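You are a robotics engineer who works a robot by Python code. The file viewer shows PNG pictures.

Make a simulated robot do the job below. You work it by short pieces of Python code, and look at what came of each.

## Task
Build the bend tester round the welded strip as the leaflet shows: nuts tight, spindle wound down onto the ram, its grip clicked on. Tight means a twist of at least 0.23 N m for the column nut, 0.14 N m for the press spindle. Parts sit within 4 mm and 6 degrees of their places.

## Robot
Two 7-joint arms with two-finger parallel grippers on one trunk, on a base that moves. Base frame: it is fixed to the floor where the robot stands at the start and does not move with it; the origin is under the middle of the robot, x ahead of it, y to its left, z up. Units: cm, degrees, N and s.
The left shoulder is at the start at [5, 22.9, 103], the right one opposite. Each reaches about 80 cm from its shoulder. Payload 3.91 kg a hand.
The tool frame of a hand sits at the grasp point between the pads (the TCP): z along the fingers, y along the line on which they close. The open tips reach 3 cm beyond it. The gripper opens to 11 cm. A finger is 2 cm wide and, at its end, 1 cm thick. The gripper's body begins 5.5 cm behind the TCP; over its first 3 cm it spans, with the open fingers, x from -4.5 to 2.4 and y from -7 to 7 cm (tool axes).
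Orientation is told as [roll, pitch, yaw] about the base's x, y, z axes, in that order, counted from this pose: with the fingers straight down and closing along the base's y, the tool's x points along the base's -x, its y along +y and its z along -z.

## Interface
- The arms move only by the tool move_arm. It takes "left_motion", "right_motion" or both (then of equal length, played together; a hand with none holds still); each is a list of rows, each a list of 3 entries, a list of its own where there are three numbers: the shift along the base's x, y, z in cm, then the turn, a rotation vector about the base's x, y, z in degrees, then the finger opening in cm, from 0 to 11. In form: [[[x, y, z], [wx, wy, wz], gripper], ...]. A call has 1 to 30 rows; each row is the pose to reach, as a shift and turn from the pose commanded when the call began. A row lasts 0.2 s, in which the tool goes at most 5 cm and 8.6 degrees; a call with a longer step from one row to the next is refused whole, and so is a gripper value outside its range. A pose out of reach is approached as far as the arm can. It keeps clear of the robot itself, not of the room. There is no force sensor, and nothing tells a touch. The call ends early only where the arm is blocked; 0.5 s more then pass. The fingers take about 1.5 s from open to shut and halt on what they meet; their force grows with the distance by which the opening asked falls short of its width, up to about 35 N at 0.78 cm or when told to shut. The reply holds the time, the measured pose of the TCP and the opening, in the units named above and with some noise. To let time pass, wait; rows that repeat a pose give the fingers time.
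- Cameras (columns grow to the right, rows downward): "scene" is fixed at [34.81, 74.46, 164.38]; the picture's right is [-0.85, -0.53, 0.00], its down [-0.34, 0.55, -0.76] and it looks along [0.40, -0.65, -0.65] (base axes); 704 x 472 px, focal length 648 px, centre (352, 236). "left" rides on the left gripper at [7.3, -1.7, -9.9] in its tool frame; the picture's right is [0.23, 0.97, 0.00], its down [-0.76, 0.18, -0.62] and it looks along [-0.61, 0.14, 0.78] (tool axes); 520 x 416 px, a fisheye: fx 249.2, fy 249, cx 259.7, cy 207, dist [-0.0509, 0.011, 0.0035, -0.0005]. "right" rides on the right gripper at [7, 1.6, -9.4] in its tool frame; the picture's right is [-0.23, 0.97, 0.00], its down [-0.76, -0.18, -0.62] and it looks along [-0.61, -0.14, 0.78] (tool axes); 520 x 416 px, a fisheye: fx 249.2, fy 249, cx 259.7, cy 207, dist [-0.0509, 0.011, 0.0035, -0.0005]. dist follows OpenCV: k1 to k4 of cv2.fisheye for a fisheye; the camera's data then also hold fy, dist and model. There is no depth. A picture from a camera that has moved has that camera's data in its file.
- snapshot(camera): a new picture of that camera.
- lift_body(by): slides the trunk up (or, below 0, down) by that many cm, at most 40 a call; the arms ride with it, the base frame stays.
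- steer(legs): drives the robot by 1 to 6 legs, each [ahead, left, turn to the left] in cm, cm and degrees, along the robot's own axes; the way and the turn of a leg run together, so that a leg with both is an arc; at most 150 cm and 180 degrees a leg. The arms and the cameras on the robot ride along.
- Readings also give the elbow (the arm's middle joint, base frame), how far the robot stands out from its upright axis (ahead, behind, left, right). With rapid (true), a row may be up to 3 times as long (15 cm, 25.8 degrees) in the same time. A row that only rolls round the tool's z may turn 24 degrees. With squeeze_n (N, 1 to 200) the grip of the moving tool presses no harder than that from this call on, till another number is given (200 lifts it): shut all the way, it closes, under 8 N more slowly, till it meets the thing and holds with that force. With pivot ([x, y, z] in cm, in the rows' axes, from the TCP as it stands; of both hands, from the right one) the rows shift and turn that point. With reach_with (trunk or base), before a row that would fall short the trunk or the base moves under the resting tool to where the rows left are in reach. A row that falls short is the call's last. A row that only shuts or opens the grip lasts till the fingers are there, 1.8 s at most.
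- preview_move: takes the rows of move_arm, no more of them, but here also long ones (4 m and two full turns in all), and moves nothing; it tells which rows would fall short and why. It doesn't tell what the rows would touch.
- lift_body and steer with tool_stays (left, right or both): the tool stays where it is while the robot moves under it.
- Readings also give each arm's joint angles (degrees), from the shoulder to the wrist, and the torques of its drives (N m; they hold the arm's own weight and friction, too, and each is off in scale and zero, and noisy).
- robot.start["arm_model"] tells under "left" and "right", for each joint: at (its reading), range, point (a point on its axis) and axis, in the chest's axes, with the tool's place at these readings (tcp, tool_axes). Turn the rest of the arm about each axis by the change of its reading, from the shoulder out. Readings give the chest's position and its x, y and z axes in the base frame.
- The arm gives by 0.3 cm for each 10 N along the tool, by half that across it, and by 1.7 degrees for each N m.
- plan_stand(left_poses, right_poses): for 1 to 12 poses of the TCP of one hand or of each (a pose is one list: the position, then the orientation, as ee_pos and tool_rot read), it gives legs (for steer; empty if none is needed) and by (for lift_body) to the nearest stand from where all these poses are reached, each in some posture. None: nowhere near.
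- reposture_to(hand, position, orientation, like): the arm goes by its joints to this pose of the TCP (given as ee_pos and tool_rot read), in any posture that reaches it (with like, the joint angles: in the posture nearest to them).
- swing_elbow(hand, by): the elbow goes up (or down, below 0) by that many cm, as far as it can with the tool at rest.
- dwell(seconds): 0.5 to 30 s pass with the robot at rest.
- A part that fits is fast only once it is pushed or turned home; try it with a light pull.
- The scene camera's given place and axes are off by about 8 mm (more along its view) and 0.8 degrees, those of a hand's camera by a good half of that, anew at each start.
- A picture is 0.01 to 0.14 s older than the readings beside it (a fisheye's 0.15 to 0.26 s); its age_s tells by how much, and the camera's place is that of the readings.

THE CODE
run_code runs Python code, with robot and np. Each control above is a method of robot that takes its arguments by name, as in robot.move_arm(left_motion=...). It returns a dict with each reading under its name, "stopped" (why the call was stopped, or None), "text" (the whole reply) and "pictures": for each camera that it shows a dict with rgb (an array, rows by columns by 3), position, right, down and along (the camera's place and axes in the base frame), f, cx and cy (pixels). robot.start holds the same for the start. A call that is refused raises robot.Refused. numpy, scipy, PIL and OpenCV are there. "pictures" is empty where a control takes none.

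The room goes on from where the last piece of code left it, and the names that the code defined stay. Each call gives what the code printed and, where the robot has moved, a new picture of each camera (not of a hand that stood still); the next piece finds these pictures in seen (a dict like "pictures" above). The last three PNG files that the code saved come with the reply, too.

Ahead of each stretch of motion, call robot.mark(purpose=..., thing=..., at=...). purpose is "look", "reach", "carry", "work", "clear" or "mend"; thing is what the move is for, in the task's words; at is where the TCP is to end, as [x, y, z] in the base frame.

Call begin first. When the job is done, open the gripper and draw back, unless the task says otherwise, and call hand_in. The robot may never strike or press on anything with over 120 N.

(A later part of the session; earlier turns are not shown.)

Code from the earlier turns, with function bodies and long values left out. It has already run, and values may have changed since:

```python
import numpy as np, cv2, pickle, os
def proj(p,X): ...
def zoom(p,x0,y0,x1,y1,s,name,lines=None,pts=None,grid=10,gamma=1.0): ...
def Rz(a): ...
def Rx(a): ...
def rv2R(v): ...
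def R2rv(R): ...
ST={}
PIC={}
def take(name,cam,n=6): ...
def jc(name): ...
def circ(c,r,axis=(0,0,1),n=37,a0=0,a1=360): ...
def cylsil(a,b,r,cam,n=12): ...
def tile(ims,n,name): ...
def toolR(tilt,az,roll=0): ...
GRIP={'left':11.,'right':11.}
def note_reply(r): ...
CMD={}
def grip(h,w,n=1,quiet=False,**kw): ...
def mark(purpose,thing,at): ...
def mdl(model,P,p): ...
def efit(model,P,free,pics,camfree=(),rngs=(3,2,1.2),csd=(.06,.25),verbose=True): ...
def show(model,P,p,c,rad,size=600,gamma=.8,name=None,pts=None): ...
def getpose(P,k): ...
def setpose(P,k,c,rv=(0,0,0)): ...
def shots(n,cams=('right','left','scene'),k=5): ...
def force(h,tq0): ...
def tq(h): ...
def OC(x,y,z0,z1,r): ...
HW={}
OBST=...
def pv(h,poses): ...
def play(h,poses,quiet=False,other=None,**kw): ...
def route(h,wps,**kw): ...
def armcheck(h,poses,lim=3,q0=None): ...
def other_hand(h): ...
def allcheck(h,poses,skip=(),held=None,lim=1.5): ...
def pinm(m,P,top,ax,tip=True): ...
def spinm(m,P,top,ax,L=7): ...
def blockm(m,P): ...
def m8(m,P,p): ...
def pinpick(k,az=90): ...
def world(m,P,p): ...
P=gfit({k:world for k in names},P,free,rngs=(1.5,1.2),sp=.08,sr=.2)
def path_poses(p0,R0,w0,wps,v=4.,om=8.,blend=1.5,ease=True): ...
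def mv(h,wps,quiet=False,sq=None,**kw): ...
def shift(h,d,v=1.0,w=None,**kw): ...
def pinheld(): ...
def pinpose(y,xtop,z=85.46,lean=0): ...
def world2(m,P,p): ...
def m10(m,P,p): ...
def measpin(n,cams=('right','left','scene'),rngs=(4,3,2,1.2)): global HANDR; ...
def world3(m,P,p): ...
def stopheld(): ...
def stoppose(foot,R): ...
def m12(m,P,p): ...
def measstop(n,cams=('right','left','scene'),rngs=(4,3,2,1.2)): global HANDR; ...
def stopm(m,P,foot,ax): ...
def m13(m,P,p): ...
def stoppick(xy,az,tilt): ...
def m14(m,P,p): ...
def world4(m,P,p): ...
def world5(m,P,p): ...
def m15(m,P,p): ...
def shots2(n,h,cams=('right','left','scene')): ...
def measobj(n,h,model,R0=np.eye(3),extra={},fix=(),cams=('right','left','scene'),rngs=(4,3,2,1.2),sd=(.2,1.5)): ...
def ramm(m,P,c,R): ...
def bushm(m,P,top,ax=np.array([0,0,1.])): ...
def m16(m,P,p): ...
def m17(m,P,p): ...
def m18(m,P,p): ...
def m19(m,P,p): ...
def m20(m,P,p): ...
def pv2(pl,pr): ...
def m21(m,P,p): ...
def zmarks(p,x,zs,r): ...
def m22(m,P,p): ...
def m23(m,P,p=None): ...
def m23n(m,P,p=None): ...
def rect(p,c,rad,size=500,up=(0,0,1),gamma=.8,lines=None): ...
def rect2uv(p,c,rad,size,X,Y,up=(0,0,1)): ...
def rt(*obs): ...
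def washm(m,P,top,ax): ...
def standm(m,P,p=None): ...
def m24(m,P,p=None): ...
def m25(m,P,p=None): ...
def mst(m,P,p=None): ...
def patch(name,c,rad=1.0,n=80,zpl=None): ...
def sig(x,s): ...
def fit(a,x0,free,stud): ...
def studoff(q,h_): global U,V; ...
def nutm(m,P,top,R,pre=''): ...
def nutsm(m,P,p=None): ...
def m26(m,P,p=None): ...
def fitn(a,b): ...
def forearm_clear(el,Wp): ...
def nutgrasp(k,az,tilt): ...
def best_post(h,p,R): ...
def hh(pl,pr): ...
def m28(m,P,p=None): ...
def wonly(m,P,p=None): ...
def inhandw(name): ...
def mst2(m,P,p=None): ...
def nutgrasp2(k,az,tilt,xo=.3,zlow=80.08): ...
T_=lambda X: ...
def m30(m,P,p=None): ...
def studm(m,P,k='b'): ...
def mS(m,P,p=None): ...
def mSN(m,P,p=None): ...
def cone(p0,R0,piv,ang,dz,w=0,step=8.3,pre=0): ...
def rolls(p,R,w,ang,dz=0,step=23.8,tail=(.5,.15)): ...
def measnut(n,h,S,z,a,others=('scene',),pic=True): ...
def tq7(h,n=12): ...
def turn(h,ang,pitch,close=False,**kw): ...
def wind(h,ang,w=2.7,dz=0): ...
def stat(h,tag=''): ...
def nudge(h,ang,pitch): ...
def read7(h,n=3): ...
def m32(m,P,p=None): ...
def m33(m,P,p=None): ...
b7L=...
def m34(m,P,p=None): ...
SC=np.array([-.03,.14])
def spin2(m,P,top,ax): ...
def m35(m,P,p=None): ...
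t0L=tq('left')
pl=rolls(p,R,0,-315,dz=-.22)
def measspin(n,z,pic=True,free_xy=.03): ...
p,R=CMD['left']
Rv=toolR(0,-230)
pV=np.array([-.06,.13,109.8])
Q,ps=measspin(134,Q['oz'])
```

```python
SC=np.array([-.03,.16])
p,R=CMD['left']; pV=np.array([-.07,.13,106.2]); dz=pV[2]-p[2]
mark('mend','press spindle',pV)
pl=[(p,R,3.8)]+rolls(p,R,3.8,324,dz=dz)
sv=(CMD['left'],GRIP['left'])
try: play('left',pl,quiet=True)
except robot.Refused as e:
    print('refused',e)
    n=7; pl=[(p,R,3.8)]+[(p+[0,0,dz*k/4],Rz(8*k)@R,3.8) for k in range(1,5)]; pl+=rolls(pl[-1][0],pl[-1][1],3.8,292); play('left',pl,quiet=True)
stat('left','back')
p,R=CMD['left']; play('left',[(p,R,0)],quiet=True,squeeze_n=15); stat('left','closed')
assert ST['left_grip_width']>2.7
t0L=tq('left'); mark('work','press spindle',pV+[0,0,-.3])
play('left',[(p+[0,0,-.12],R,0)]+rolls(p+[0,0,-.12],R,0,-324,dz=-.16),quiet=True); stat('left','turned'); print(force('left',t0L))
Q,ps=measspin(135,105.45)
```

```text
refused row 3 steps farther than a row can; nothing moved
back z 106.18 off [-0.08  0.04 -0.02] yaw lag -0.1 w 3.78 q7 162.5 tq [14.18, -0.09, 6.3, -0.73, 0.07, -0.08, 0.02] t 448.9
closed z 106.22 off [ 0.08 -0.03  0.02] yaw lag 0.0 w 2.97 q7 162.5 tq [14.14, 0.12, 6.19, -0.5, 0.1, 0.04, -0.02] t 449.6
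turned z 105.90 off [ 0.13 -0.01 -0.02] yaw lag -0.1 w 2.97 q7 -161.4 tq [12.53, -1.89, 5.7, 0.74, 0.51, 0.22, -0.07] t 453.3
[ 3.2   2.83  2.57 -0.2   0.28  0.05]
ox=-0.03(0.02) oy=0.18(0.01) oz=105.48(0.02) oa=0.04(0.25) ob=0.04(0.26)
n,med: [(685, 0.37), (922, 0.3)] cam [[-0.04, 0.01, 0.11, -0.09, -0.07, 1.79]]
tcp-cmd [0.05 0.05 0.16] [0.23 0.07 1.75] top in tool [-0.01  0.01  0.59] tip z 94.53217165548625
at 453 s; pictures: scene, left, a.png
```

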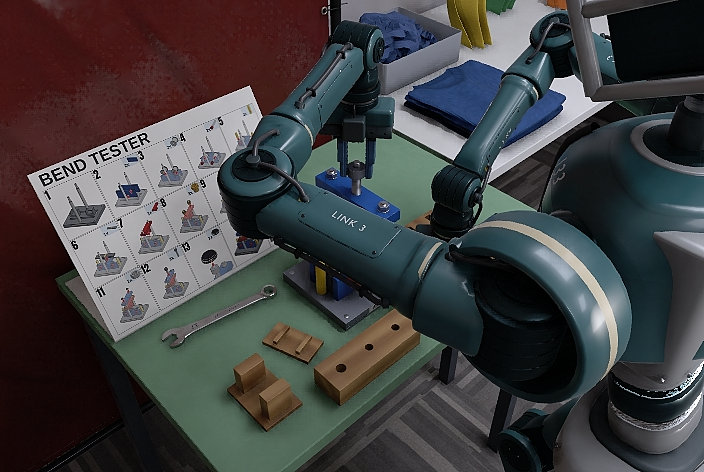

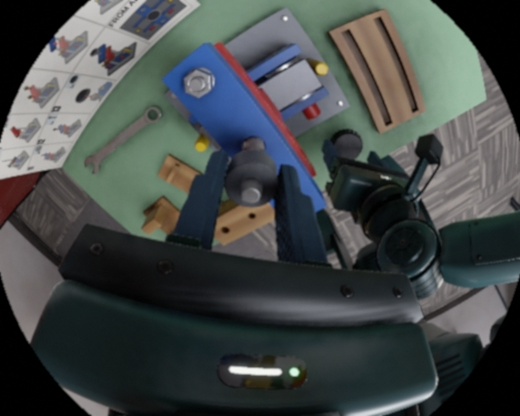

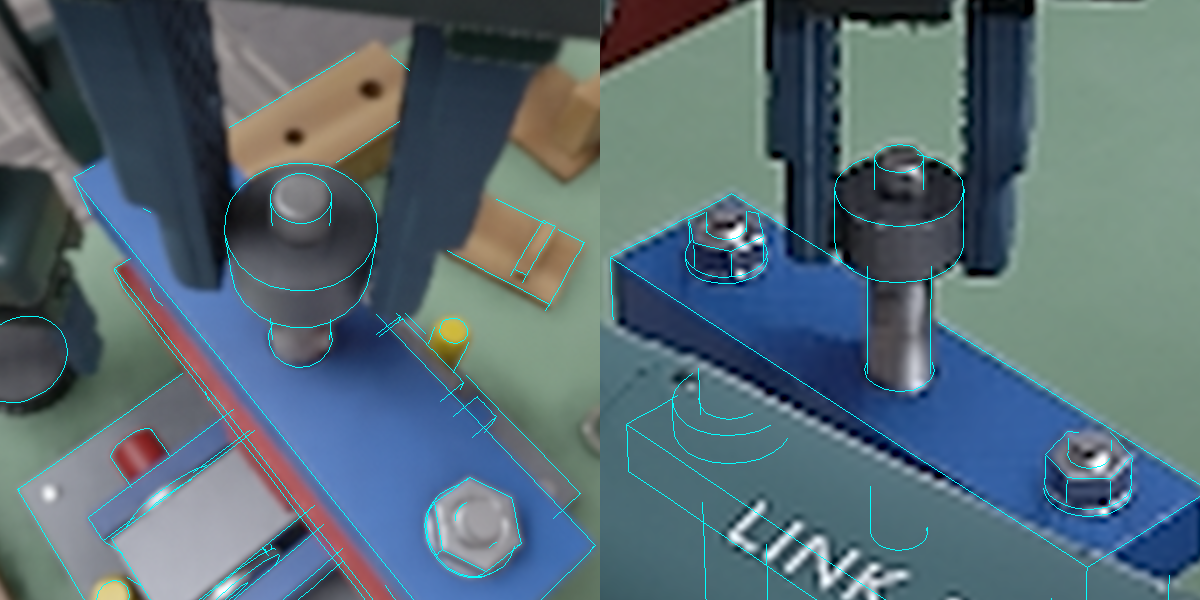

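```python
def tw(h,b): return abs(ST[h+'_joint torques'][6]-b)
wind('left',324,w=3.7,dz=.1); stat('left','back')
turn('left',324,.2,close=True); stat('left','turned'); tot=648
if tw('left',b7L)<.13 and ST['left_grip_width']>2.7:
    wind('left',324,w=3.7); stat('left','back')
    turn('left',108,.2,close=True); stat('left','108'); done=108
    while done<324 and tw('left',b7L)<.13:
        p,R=CMD['left']; play('left',[(p+[0,0,-.01*k],Rz(-18*k)@R,0) for k in(1,2,3)],quiet=True); done+=54; stat('left',str(done))
Q,ps=measspin(136,105.2)
```

```text
back z 105.87 off [ 0.14 -0.03 -0.15] yaw lag 0.1 w 3.66 q7 162.6 tq [13.85, -0.29, 6.04, -0.35, -0.04, 0.09, 0.02] t 457.5
turned z 105.86 off [-0.01  0.    0.02] yaw lag -0.1 w 2.91 q7 -161.5 tq [13.72, -1.74, 5.94, 0.47, 0.37, 0.2, -0.01] t 461.8
back z 105.91 off [ 0.04 -0.01  0.07] yaw lag 0.2 w 3.71 q7 162.6 tq [14.74, -0.33, 5.96, -0.33, -0.04, -0.08, 0.03] t 465.8
108 z 105.86 off [-0.05  0.03  0.08] yaw lag -0.1 w 2.92 q7 54.6 tq [13.65, -1.9, 6.43, 0.31, 0.49, 0.1, -0.06] t 468.2
162 z 105.83 off [-0.04  0.05  0.08] yaw lag -0.0 w 2.92 q7 0.7 tq [13.99, -1.73, 6.22, 0.61, 0.46, 0.15, 0.04] t 469.2
216 z 105.85 off [ 0.11 -0.01  0.13] yaw lag 0.1 w 2.92 q7 -53.4 tq [14.0, -1.62, 6.3, 0.93, 0.54, 0.15, -0.08] t 470.2
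270 z 105.82 off [ 0.12 -0.04  0.13] yaw lag -0.2 w 2.92 q7 -107.5 tq [13.59, -1.74, 6.22, 0.43, 0.53, 0.17, -0.09] t 471.2
324 z 105.69 off [ 0.11 -0.01  0.03] yaw lag -0.2 w 2.92 q7 -161.5 tq [14.01, -0.65, 6.26, -0.15, 0.09, -0.05, -0.04] t 472.2
ox=-0.02(0.02) oy=0.18(0.01) oz=105.13(0.02) oa=0.10(0.26) ob=-0.01(0.27)
n,med: [(664, 0.35), (915, 0.31)] cam [[-0.08, -0.0, 0.03, -0.17, -0.0, 1.89]]
tcp-cmd [0.08 0.02 0.08] [-0.03 -0.15  1.75] top in tool [-0.06  0.01  0.61] tip z 94.18343281542212
at 472 s; pictures: scene, left, a.png
```

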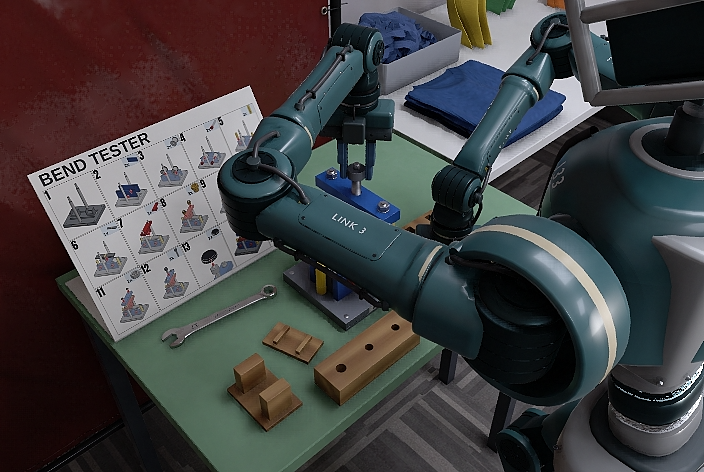

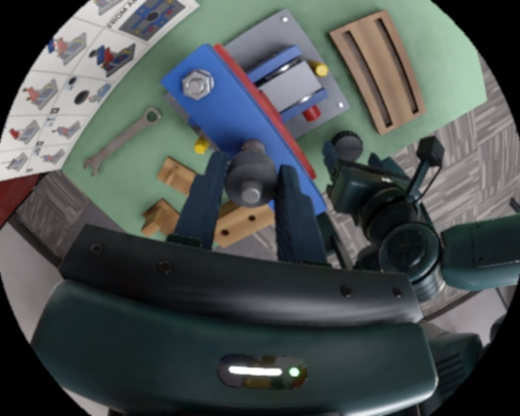

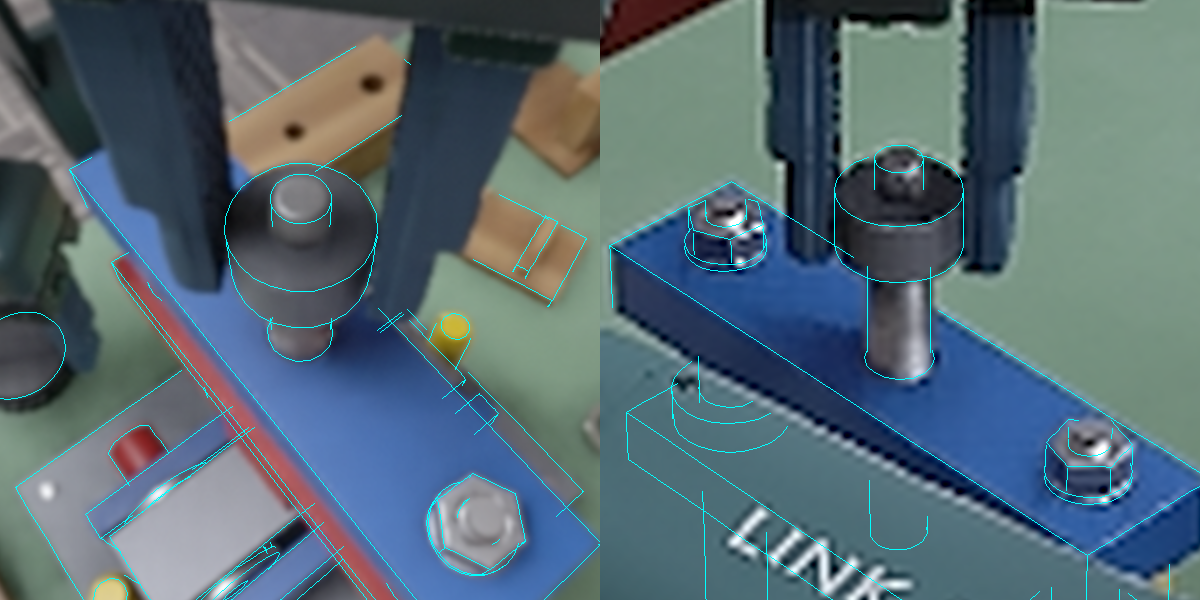

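```python
wind('left',324,w=3.7); stat('left','back')
turn('left',72,.2,close=True); stat('left','72'); done=72
while done<324 and tw('left',b7L)<.13:
    p,R=CMD['left']; play('left',[(p+[0,0,-.01*k],Rz(-18*k)@R,0) for k in(1,2)],quiet=True); done+=36; stat('left',str(done))
Q,ps=measspin(137,105.05)
```

```text
back z 105.75 off [ 0.12 -0.17  0.09] yaw lag 0.1 w 3.73 q7 162.6 tq [14.18, 0.0, 6.34, -0.45, 0.05, -0.07, 0.0] t 476.2
72 z 105.61 off [-0.02 -0.   -0.01] yaw lag -0.5 w 2.96 q7 90.0 tq [15.69, 1.11, 6.82, -1.26, -0.68, 0.4, -0.08] t 478.4
108 z 105.59 off [-0.03  0.05 -0.01] yaw lag -0.2 w 2.96 q7 54.5 tq [14.65, 0.02, 6.44, -0.46, -0.31, 0.66, -0.09] t 479.5
144 z 105.58 off [0.14 0.   0.  ] yaw lag -0.1 w 2.96 q7 18.5 tq [14.36, -1.56, 6.96, -0.33, -0.03, 0.61, -0.08] t 480.2
180 z 105.56 off [0.19 0.02 0.  ] yaw lag 0.2 w 2.96 q7 -17.3 tq [14.02, -2.38, 6.63, 0.32, 0.27, 0.66, -0.06] t 481.0
216 z 105.49 off [ 0.17  0.09 -0.05] yaw lag 0.1 w 2.96 q7 -53.4 tq [14.04, -1.98, 6.72, 0.29, 0.42, 0.74, -0.09] t 481.8
252 z 105.47 off [ 0.18  0.04 -0.05] yaw lag 0.1 w 2.96 q7 -89.2 tq [13.84, -1.93, 6.42, 0.59, 0.57, 0.07, -0.09] t 482.6
288 z 105.54 off [0.24 0.03 0.04] yaw lag 0.0 w 2.96 q7 -125.1 tq [13.49, -0.87, 6.42, 1.31, 0.7, -0.13, -0.07] t 483.4
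324 z 105.52 off [ 0.21 -0.01  0.04] yaw lag -0.0 w 2.96 q7 -161.1 tq [13.65, -0.65, 6.07, 0.66, 0.49, -0.35, -0.07] t 484.2
ox=-0.01(0.02) oy=0.18(0.01) oz=104.96(0.02) oa=-0.06(0.26) ob=0.08(0.26)
n,med: [(658, 0.32), (926, 0.3)] cam [[-0.08, 0.01, 0.03, -0.26, -0.16, 1.95]]
tcp-cmd [ 0.11 -0.02  0.05] [-0.07 -0.34  1.96] top in tool [-0.1  -0.    0.58] tip z 94.00622198733147
at 484 s; pictures: scene, a.png
```

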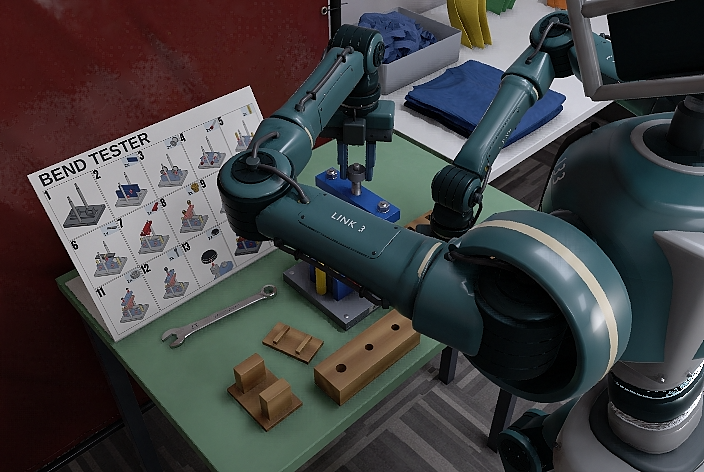

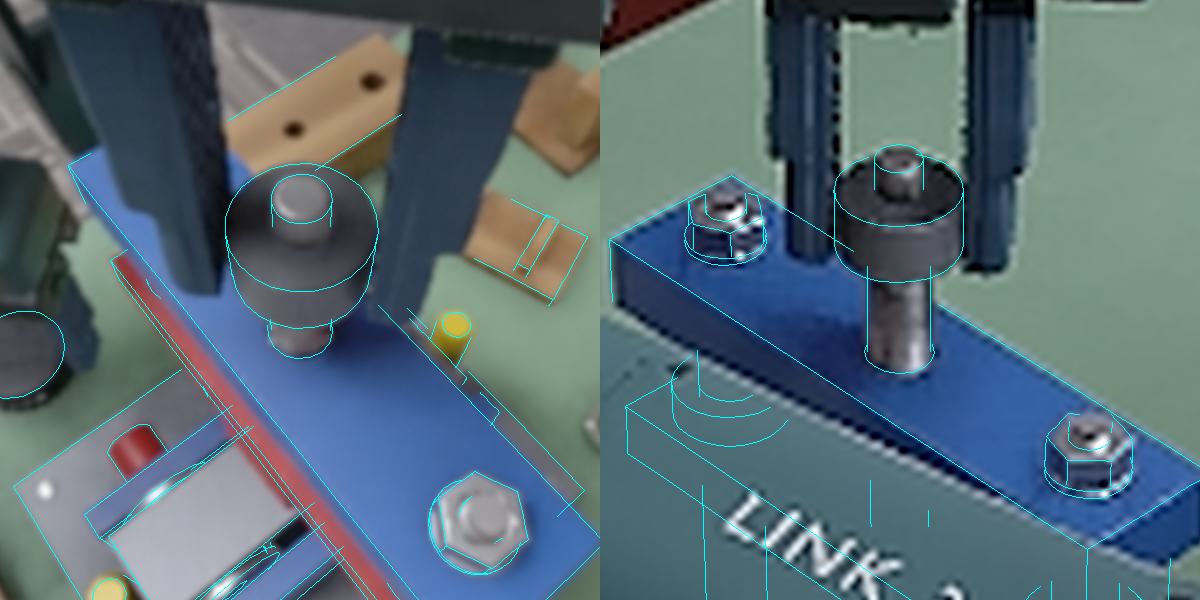

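```python
wind('left',260,w=3.7); stat('left','back')
turn('left',110,.2,close=True); stat('left','110'); done=110
while done<254 and tw('left',b7L)<.14:
    p,R=CMD['left']; play('left',[(p+[0,0,-.006*k],Rz(-12*k)@R,0) for k in(1,2)],quiet=True); done+=24; stat('left',str(done))
```

```text
back z 105.41 off [ 0.02  0.02 -0.07] yaw lag -0.0 w 3.65 q7 98.7 tq [13.92, -0.57, 6.04, -0.56, 0.01, 0.0, 0.03] t 487.6
110 z 105.42 off [0.03 0.07 0.  ] yaw lag -0.2 w 2.92 q7 -11.5 tq [15.07, -1.67, 7.1, 0.35, 0.28, 0.19, -0.07] t 490.2
134 z 105.43 off [-0.02 -0.04  0.02] yaw lag 0.2 w 2.92 q7 -35.1 tq [15.69, -2.06, 6.73, 0.66, 0.46, 0.11, -0.21] t 490.9
at 491 s; pictures: scene, left
```

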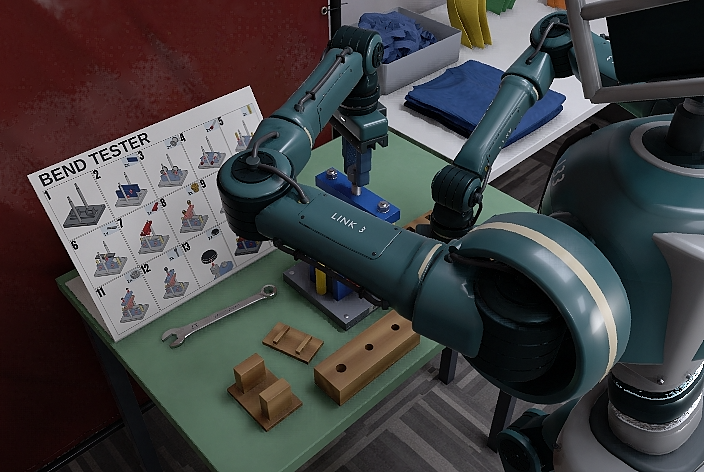

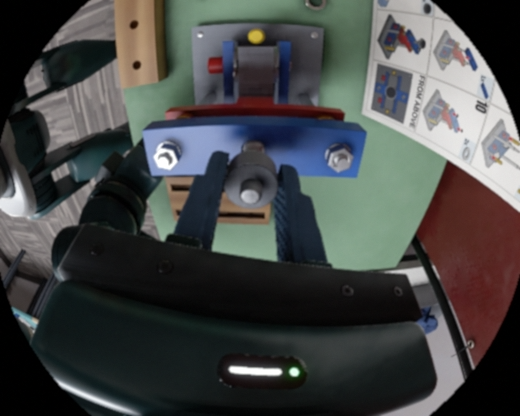

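```python
for k in range(4):
    nudge('left',8,0); stat('left','+%d'%(8*k+8))
    if tw('left',b7L)>.34: break
print(b7L-read7('left',1))
Q,ps=measspin(138,104.88)
```

```text
+8 z 105.43 off [-0.04 -0.06  0.02] yaw lag 0.4 w 2.94 q7 -42.9 tq [15.43, -0.54, 6.85, 0.02, 0.02, 0.01, -0.21] t 491.6
+16 z 105.43 off [-0.05 -0.07  0.02] yaw lag 0.4 w 2.9 q7 -51.0 tq [14.6, -0.33, 6.54, 0.29, -0.11, 0.02, -0.31] t 492.3
+24 z 105.43 off [-0.07 -0.07  0.02] yaw lag 0.2 w 2.98 q7 -59.0 tq [14.09, -0.48, 6.26, -0.39, 0.01, -0.11, -0.26] t 492.8
+32 z 105.43 off [-0.06 -0.05  0.02] yaw lag -0.1 w 2.97 q7 -67.2 tq [13.91, -0.23, 6.23, -0.09, -0.01, 0.05, -0.16] t 493.3
tq7 [-0.09] w 2.93 q7 -67.2
0.08318181818181818
ox=-0.04(0.01) oy=0.15(0.02) oz=104.87(0.03) oa=0.14(0.27) ob=-0.09(0.27)
n,med: [(765, 0.33), (865, 0.29)] cam [[-0.01, 0.05, -0.07, -0.09, 0.02, 0.05]]
tcp-cmd [ 0.01  0.02 -0.06] [-0.08 -0.02  0.03] top in tool [0.   0.01 0.48] tip z 93.9165311627201
at 494 s; pictures: scene, left, a.png
```

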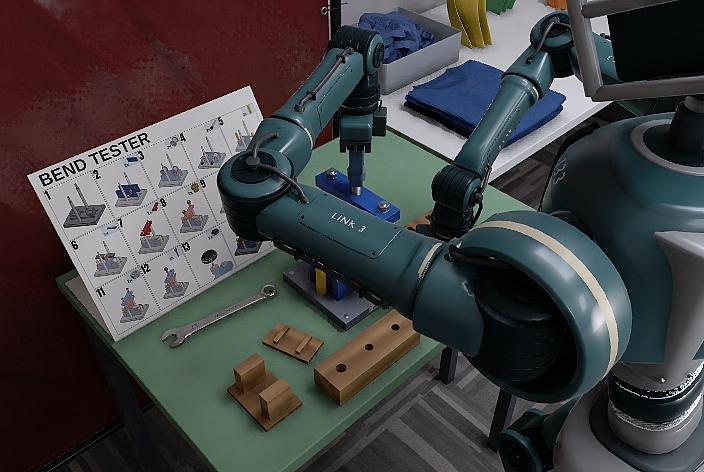

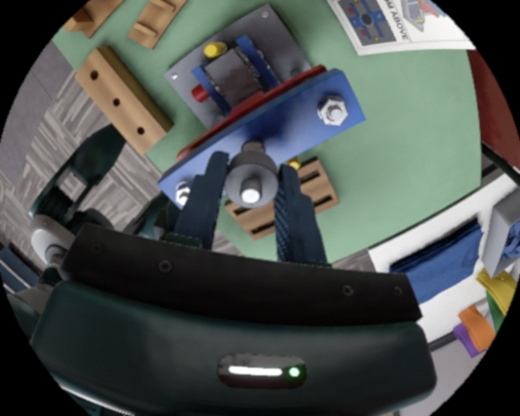

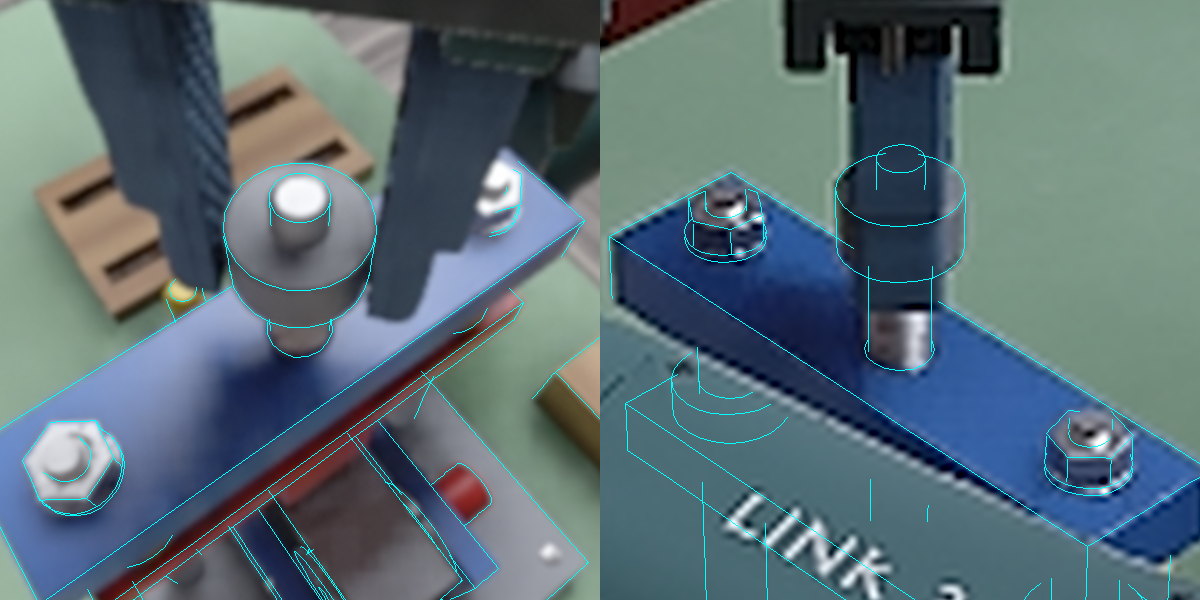

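```python
grip('left',0,squeeze_n=200,quiet=True); stat('left','full')
for k in range(4):
    nudge('left',6,0); stat('left','+%d'%(6*k+6))
    if tw('left',b7L)>.33: break
```

```text
full z 105.43 off [-0.06 -0.05  0.02] yaw lag -0.0 w 2.87 q7 -67.1 tq [14.23, 0.02, 6.08, 0.17, 0.07, 0.03, -0.05] t 494.2
+6 z 105.43 off [-0.05 -0.04  0.02] yaw lag 0.9 w 2.87 q7 -72.4 tq [14.22, -1.98, 5.95, 1.12, 0.35, 0.05, -0.55] t 495.0
at 495 s; pictures: scene, left
```

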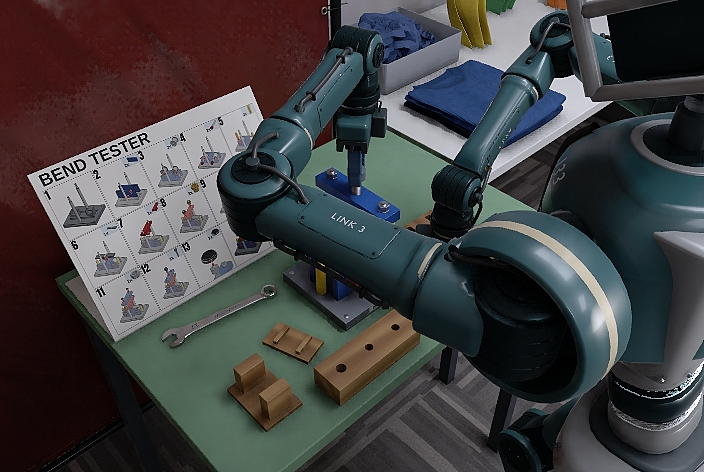

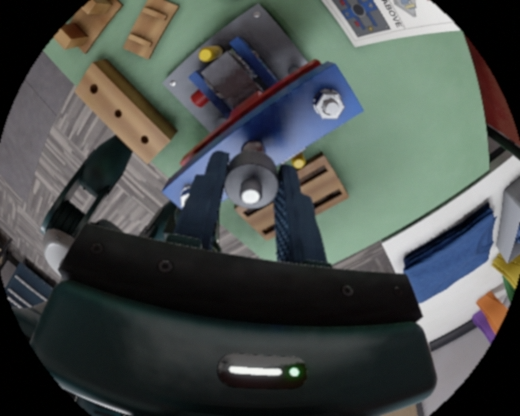

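```python
take('R139','right',16)
C0=np.array([-14.83,-7.06,80.8]); best=[]
for k in PIC:
    q=jc(k); uv=proj(q,C0); d=np.linalg.norm(q['position']-C0); H,Wd=q['rgb'].shape[:2]
    if (C0-q['position'])@q['along']>0 and 30<uv[0]<Wd-30 and 30<uv[1]<(H-10 if k[0]=='S' else 240): best.append((round(d/q['f']*100,1),k,np.round(uv).tolist(),np.round(q['position']).tolist()))
seen_=[];L=[]
for b in sorted(best):
    if not any(np.linalg.norm(np.array(b[3])-np.array(s))<4 for s in seen_): seen_.append(b[3]); L.append(b)
print([(b[1],b[3]) for b in L[:9]])
ims=[rect(jc(b[1]),C0,4,size=450,gamma=.55) for b in L[:9]]
ims+=[zoom(PIC['L92'],395,225,495,325,4.5,None,gamma=1),zoom(PIC['L98'],410,245,500,335,5,None,gamma=1),zoom(PIC['L83'],410,10,510,110,4.5,None,gamma=1)]
tile(ims,4,'a.png')
```

```text
[('R4', [-24.0, -13.0, 92.0]), ('R121', [-10.0, -14.0, 96.0]), ('R22', [-5.0, -18.0, 92.0]), ('R17', [-25.0, -18.0, 92.0]), ('R37', [-17.0, -7.0, 100.0]), ('R59', [-5.0, -23.0, 88.0]), ('R16', [-24.0, -18.0, 96.0]), ('L71', [-17.0, 7.0, 97.0]), ('R10', [1.0, -18.0, 92.0])]
at 495 s; pictures: a.png
```

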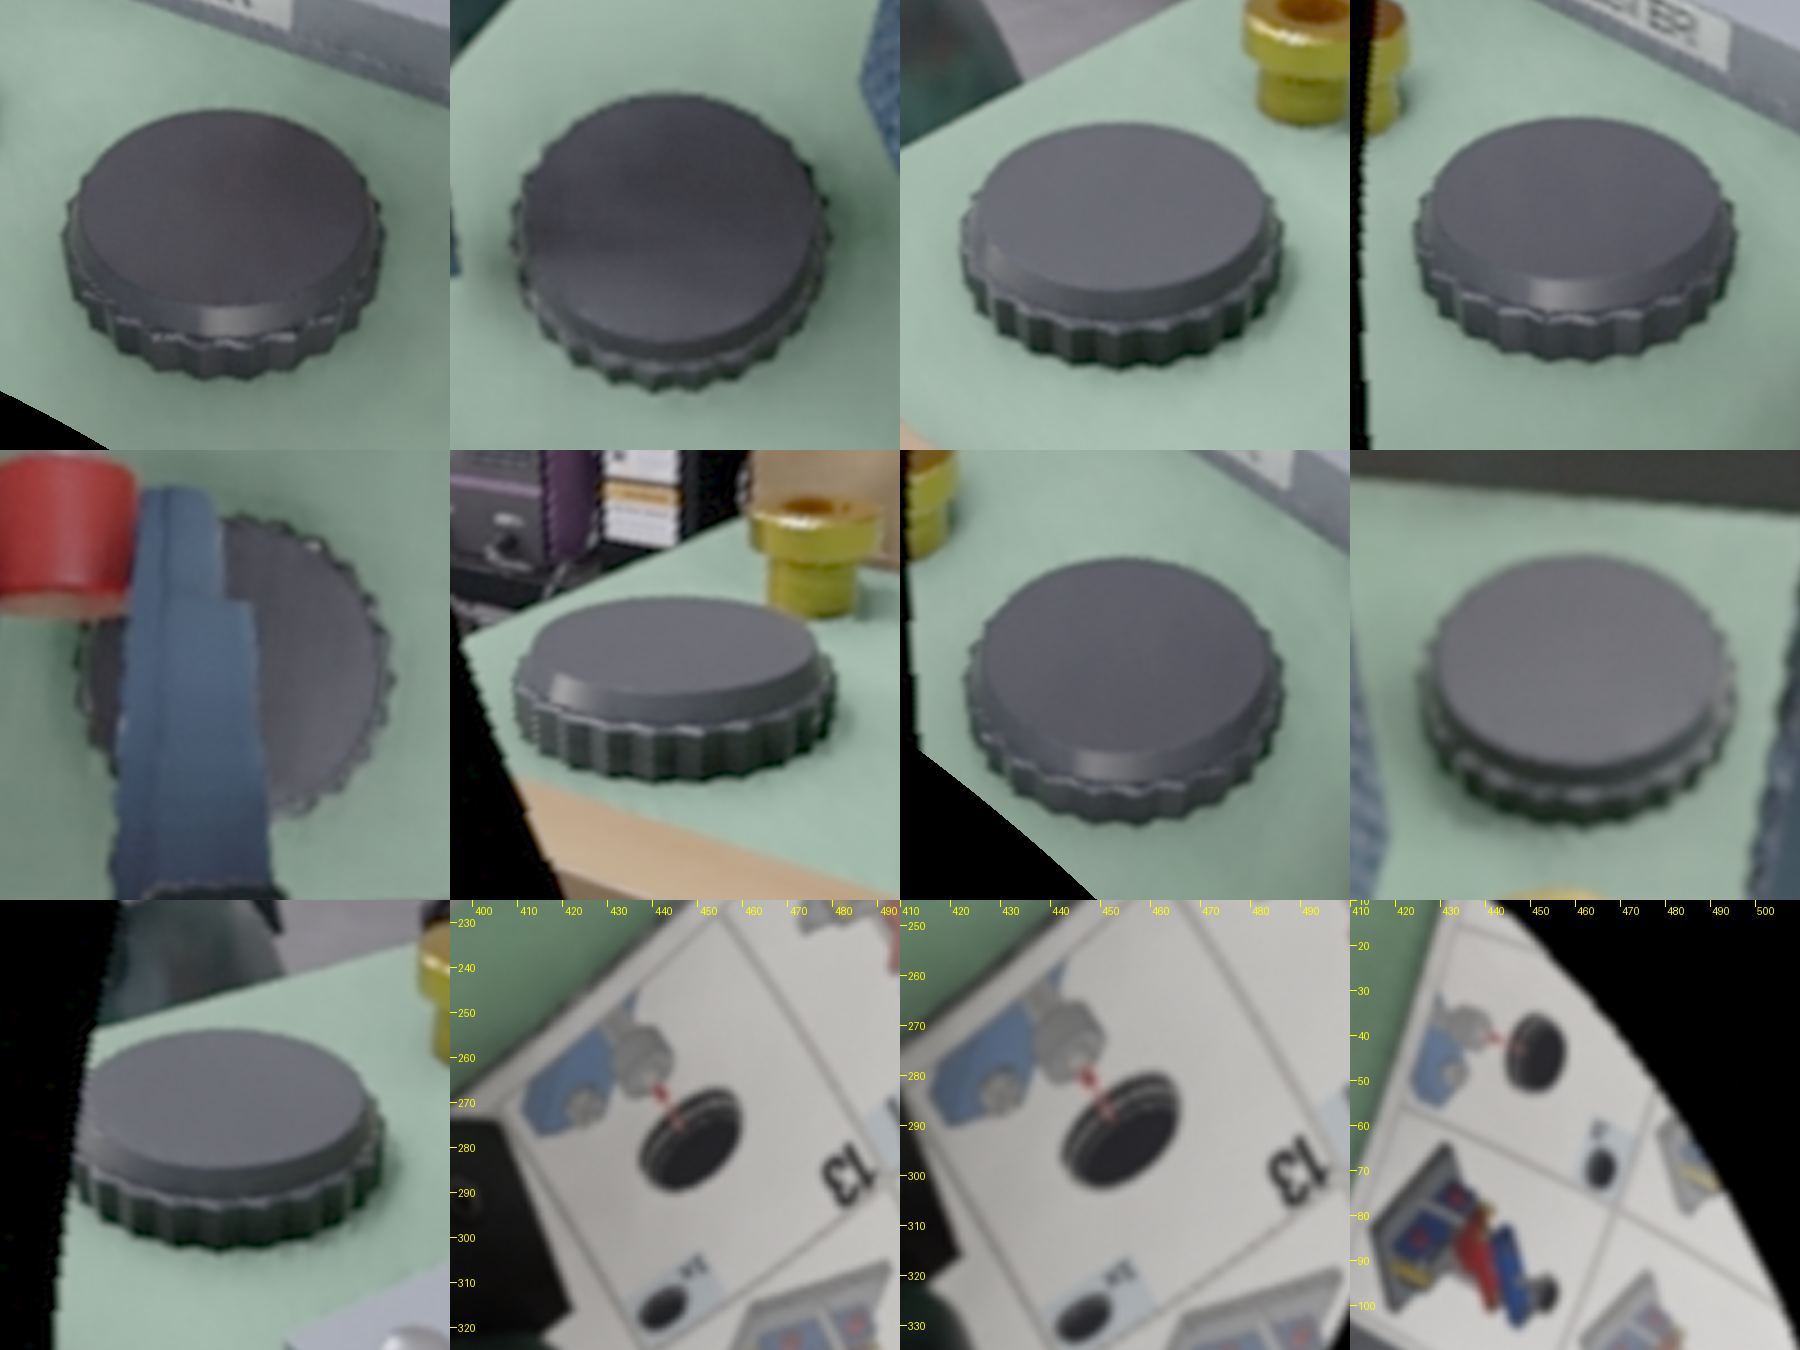

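```python
def capm(m,P,top,ax):
    top=np.asarray(top,float)
    m.S.append(('c',top-ax*1.45,top-ax*.55,2.7)); m.S.append(('c',top-ax*.55,top,2.5)); m.line(circ(top+ax*.01,P['gr'],ax,49))
    for e in cylsil(top-ax*1.4,top-ax*.6,2.82,m.cam,4): m.line(e)
    m.line(circ(top-ax*1.45,2.8,ax,49))
P['capin']=0; setpose(P,'sp',(-.03,.17,104.87),(0,0,0)); P['spL']=10.68
def m36(m,P,p=None):
    m32(m,P,p); spin2(m,P,(P['sp_x'],P['sp_y'],P['sp_z']),np.array([0,0,1.]))
P.update(sp_x=-.03,sp_y=.17,sp_z=104.87,spx=-15.92,spy=18.35,spz=90.96)
for k in('spa','spb','spc'): P[k]=0
P['spc']=90.12
def m37(m,P,p=None):
    m36(m,P,p); c,R=getpose(P,'o'); capm(m,P,c,R[:,2])
setpose(P,'o',(-14.83,-7.06,81.43),(0,0,0))
Q,ps=efit(m37,P,{'ox':.1,'oy':.1,'oz':.03,'gr':.1},[jc('R139')],camfree=[0],csd=(.12,.3),rngs=(3,2,1.2)); w=ps[0]; P['gr']=Q['gr']
offR=w['tcp']-CMD['right'][0]; print('tcp-cmd',offR,R2rv(w['Rt']@CMD['right'][1].T))
OBST['spin']=OC(-.03,.17,102.4,104.05,1.5); OBST['spsh']=OC(-.03,.17,94.2,104.9,.8); HW['left']=0
p0,R0=CMD['left']
pl=[(p0,R0,4.)]+path_poses(p0,R0,4.,[(p0+[0,0,3],R0,4.2,1.6),(p0+[0,8,3.2],R0,5),(np.array([-4,27,100.]),R0,6)],v=3.5)
allcheck('left',pl,lim=1.5)
p0,R0=CMD['right']; GCc=np.array([Q['ox'],Q['oy'],83.13])-offR
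pr=route('right',[(GCc,R0,6.5,.5)],blend=1); 
if hh(pl,pr)>3 and pv2(pl,pr):
    mark('reach','grip',GCc)
    play('left',pl,other=pr)
    grip('right',0,squeeze_n=200); HW['right']=5.7
    shots(140)
    Q,ps=efit(m37,P,{'ox':.1,'oy':.1,'oz':.03,'oa':.5,'ob':.5},[jc('R140'),jc('S140')],camfree=[0],csd=(.12,.3),rngs=(3,2,1.2)); w=ps[0]
    c,R=getpose(Q,'o'); hpC=w['Rt'].T@(c-w['tcp']); HRC=w['Rt'].T@R; print(hpC,HRC[:,2],'tcp-cmd',w['tcp']-CMD['right'][0])
    tile([show(m37,Q,w,c,5,size=600,gamma=.6),rect(ps[1],(0,0,93),15,size=900),rect(jc('L140'),(0,0,93),15,size=900)],3,'a.png')
```

```text
ox=-14.81(0.02) oy=-7.09(0.02) oz=81.44(0.03) gr=2.47(0.01)
n,med: [(314, 0.33)] cam [[0.03, 0.02, -0.03, 0.0, -0.2, 0.14]]
tcp-cmd [0.13 0.01 0.02] [ 0.33 -0.    0.49]
clearances [(0.49, 'finger', 'spin', 0), (0.59, 'finger', 'spsh', 3)]
15 rows; joint margin (13.5, 5, [94.0, 28.0, -80.0, 92.0, 94.0, -101.0, -78.0]) err 0.00 end [ 85.  62. -83. 107.  88. -93. -97.] forearm {}
hand-hand (9.4, 0)
preview: every row is in reach
left at [ -4.04  26.95 100.07] off cmd [-0.04 -0.05  0.07] rot [-0.08 -0.06 -0.3 ] w 5.94 q [83.5, 61.7, -81.5, 107.2, 87.8, -93.5, -97.2] tq [10.61, 0.5, 6.01, 0.32, -0.04, 0.0, 0.04] t 498.1
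right at [-14.82  -7.08  83.11] off cmd [ 0.12  0.02 -0.  ] rot [0.28 0.28 0.3 ] w 6.53 q [89.4, 17.2, -122.5, 112.1, -103.9, 59.9, 143.7] tq [12.3, 0.88, 5.36, 0.7, -0.04, 0.04, 0.09] t 498.1
right at [-14.81  -7.09  83.11] off cmd [ 0.13  0.02 -0.  ] rot [0.28 0.28 0.3 ] w 5.7 q [89.4, 17.2, -122.5, 112.1, -103.9, 59.9, 143.7] tq [12.04, 0.58, 5.42, 0.55, -0.02, 0.03, 0.07] t 499.1
ox=-14.82(0.02) oy=-7.07(0.02) oz=81.44(0.02) oa=0.16(0.35) ob=-0.13(0.39)
n,med: [(293, 0.29), (1072, 0.3)] cam [[0.12, 0.04, 0.01, -0.14, -0.12, 0.12]]
[-0.01  0.02  1.76] [-0.  0. -1.] tcp-cmd [0.14 0.03 0.09]
view origin 171 105 scale 3.571
at 499 s; pictures: scene, right, left
```

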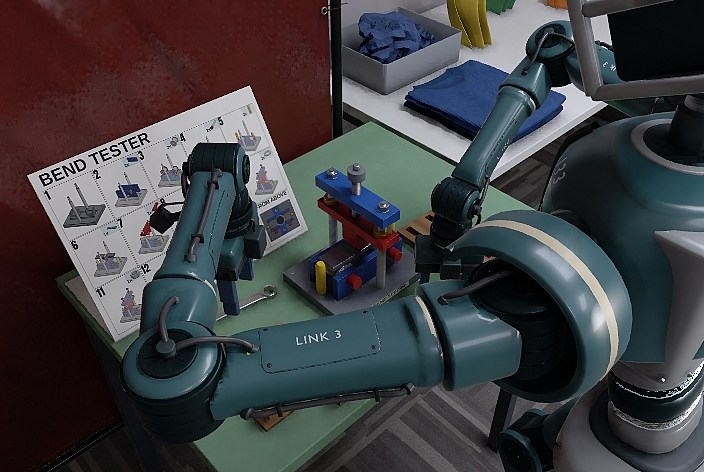

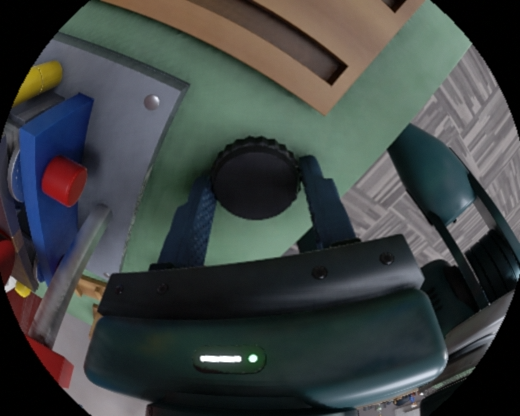

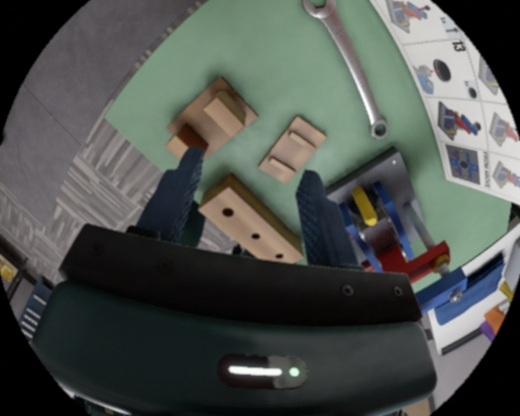

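```python
take('S141','scene',20); s=jc('S141')
fr={'q1':.1,'q2':.1,'sp_x':.05,'sp_y':.05,'sp_z':.1,'m_z':.1,'m_x':.1,'m_y':.1,'r1x':.1,'r2x':.1}
Q2,ps2=efit(m36,P,fr,[s,jc('R139'),jc('R140'),jc('L140')],camfree=[1,2,3],csd=(.12,.3),rngs=(2,1.5,1.2))
tile([rect(s,(0,0,93),14,size=800),rect(s,(0,0,93),14,size=800,lines=mdl(m36,Q2,s).lines())],2,'a.png')
tile([rect(s,(0,0,95),4,size=500,gamma=.6),rect(ps2[1],(-4.5,-4.9,85.5),4,size=500,lines=mdl(m36,Q2,ps2[1]).lines()),rect(ps2[3],(0,3,87),9,size=500,lines=mdl(m36,Q2,ps2[3]).lines())],3,'b.png')
```

```text
q1=-5.64(0.01) q2=-5.58(0.03) sp_x=-0.03(0.04) sp_y=0.18(0.04) sp_z=104.84(0.04) m_z=94.18(0.01) m_x=-0.08(0.02) m_y=0.00(0.02) r1x=-0.13(0.01) r2x=-0.09(0.01)
n,med: [(1008, 0.27), (248, 0.33), (233, 0.27), (741, 0.35)] cam [[0.03, 0.02, -0.03, 0.01, -0.2, 0.14], [0.11, 0.05, 0.02, -0.16, -0.12, 0.06], [-0.09, -0.13, -0.04, 0.08, -0.03, 0.2]]
at 499 s; pictures: a.png, b.png
```

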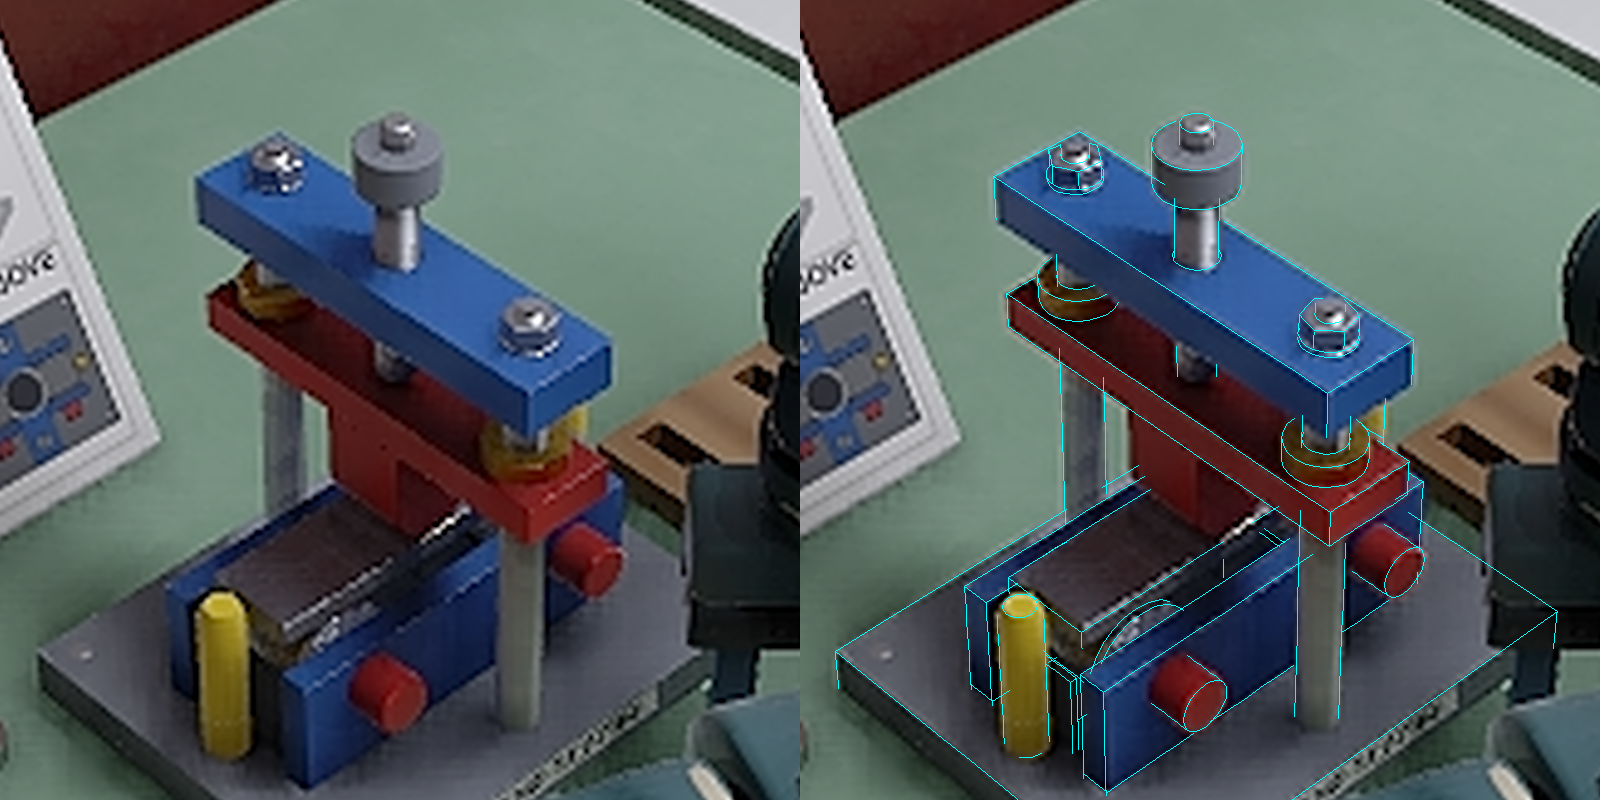

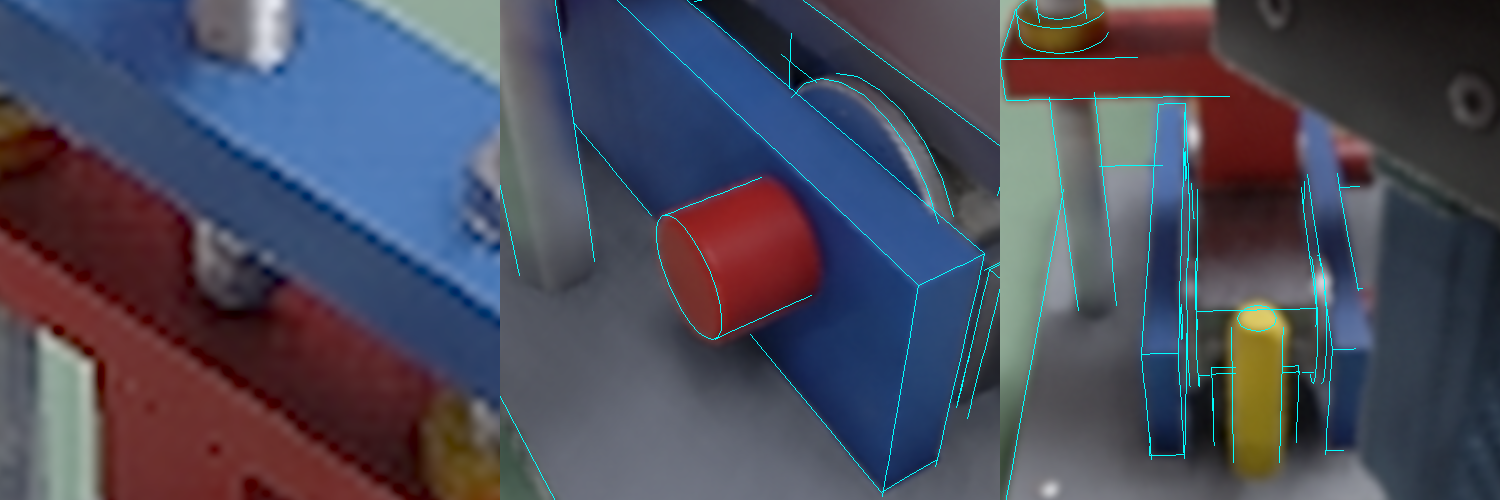

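```python
OBST.pop('cap',None)
p0,R0=CMD['right']; RT=rv2R([-.15,-.1,0])@R0
TC=np.array([-.03,.17,106.85+1.76])-[.1,.05,.03]
pr=route('right',[(p0+[0,0,2],R0,0,1.5),(p0+[0,-.5,20],R0,0),(TC+[-8,-4.5,.6],RT,0),(TC+[-1,-.5,.4],RT,0,3),(TC,RT,0,1)])
heldC=np.vstack([circ(hpC+[0,0,z],r) for z in(0,1.5) for r in(1,2,2.9)])
allcheck('right',pr,held=heldC,lim=1.5,skip=('table',))
if pv('right',pr):
    mark('carry','grip',TC)
    play('right',pr)
    hp,HR=hpC,HRC
    Q,ps=measobj(142,'right',m37,fix=('oc',),cams=('right','scene'),rngs=(3,2,1.2,1),sd=(.1,.7))
    tile([rect(q,(0,.1,105),5,size=600,lines=mdl(m37,Q,q).lines(),gamma=.6) for q in ps],2,'a.png')
```

```text
clearances [(0.43, 'held', 'spsh', 13), (1.14, 'finger', 'spsh', 10), (1.27, 'held', 'spin', 14)]
16 rows; joint margin (22.0, 5, [106.0, 25.0, -105.0, 122.0, -81.0, 75.0, 139.0]) err 0.00 end [ 108.    7. -100.   76.  -71.   87.  113.] forearm {}
preview: every row is in reach
right at [  0.06   0.33 108.57] off cmd [ 0.19  0.21 -0.01] rot [-0.06  0.17  0.4 ] w 5.7 q [108.8, 6.1, -100.0, 75.6, -69.9, 87.4, 112.2] tq [15.26, 2.71, 6.3, -2.09, 0.03, 0.1, 0.13] t 502.5
ox=-0.09(0.02) oy=0.27(0.02) oz=106.87(0.02) oa=0.02(0.40) ob=-0.34(0.44)
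n,med: [(615, 0.31), (1067, 0.28)] cam [[-0.01, 0.03, 0.07, -0.2, -0.09, 0.0]]
tcp-cmd [0.07 0.15 0.08] [-0.17  0.02  0.4 ] by hand [ -0.08   0.26 106.9 ] [-0.31 -0.33 -0.07]
at 503 s; pictures: scene, right, a.png
```

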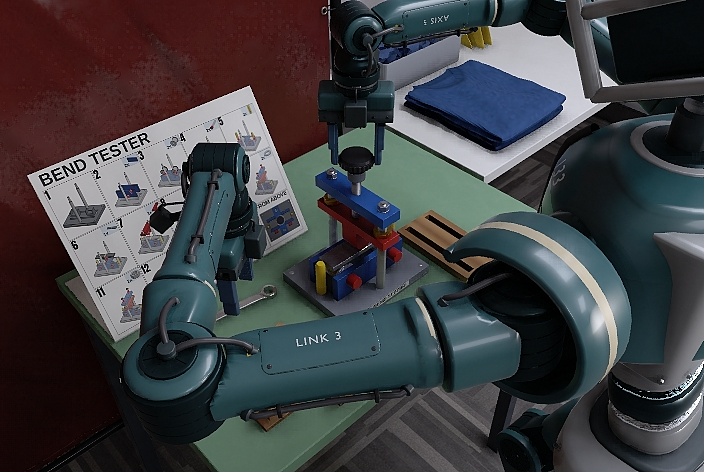

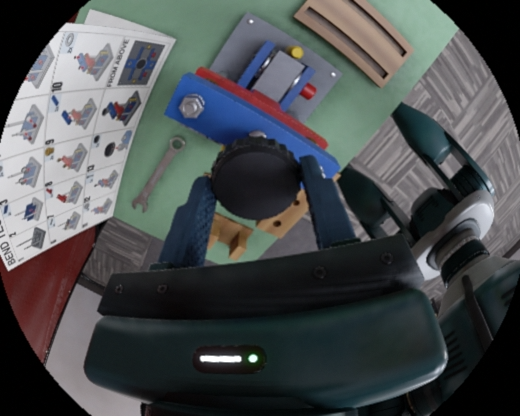

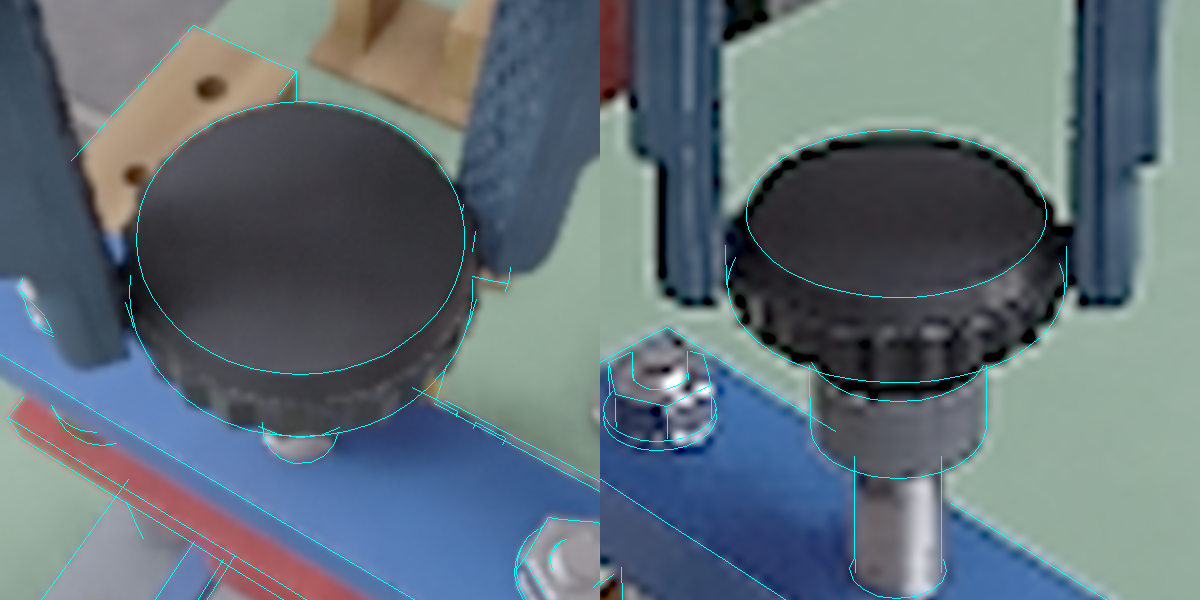

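```python
t0=tq('right'); p0,R0=CMD['right']
mark('carry','grip',p0+[.06,-.1,-1.4])
mv('right',[(p0+[.055,-.09,-.3],Rx(.15)@R0,0,.2),(p0+[.055,-.09,-.85],Rx(.15)@R0,0,.25)],blend=1)
print('F',force('right',t0))
Q,ps=measobj(143,'right',m37,fix=('oc',),cams=('right','scene'),rngs=(3,2,1.2,1),sd=(.1,.7))
tile([rect(q,(0,.1,105),5,size=600,lines=mdl(m37,Q,q).lines(),gamma=.6) for q in ps],2,'a.png')
```

```text
right at [ -0.05   0.18 107.78] off cmd [0.03 0.15 0.05] rot [-0.14  0.1   0.3 ] w 5.7 q [108.1, 6.3, -100.5, 76.0, -70.5, 86.6, 112.4] tq [14.63, 2.34, 6.17, -2.38, -0.02, 0.06, 0.08] t 504.2
F [-1.92 -1.5   0.63  0.25 -0.3  -0.05]
ox=-0.03(0.02) oy=0.19(0.02) oz=106.01(0.02) oa=0.02(0.39) ob=-0.59(0.44)
n,med: [(601, 0.31), (1055, 0.29)] cam [[0.07, 0.08, -0.08, -0.18, -0.07, -0.05]]
tcp-cmd [0.08 0.2  0.03] [-0.28 -0.02  0.33] by hand [ -0.01   0.21 106.  ] [-0.27 -0.37 -0.15]
at 504 s; pictures: scene, right, a.png
```

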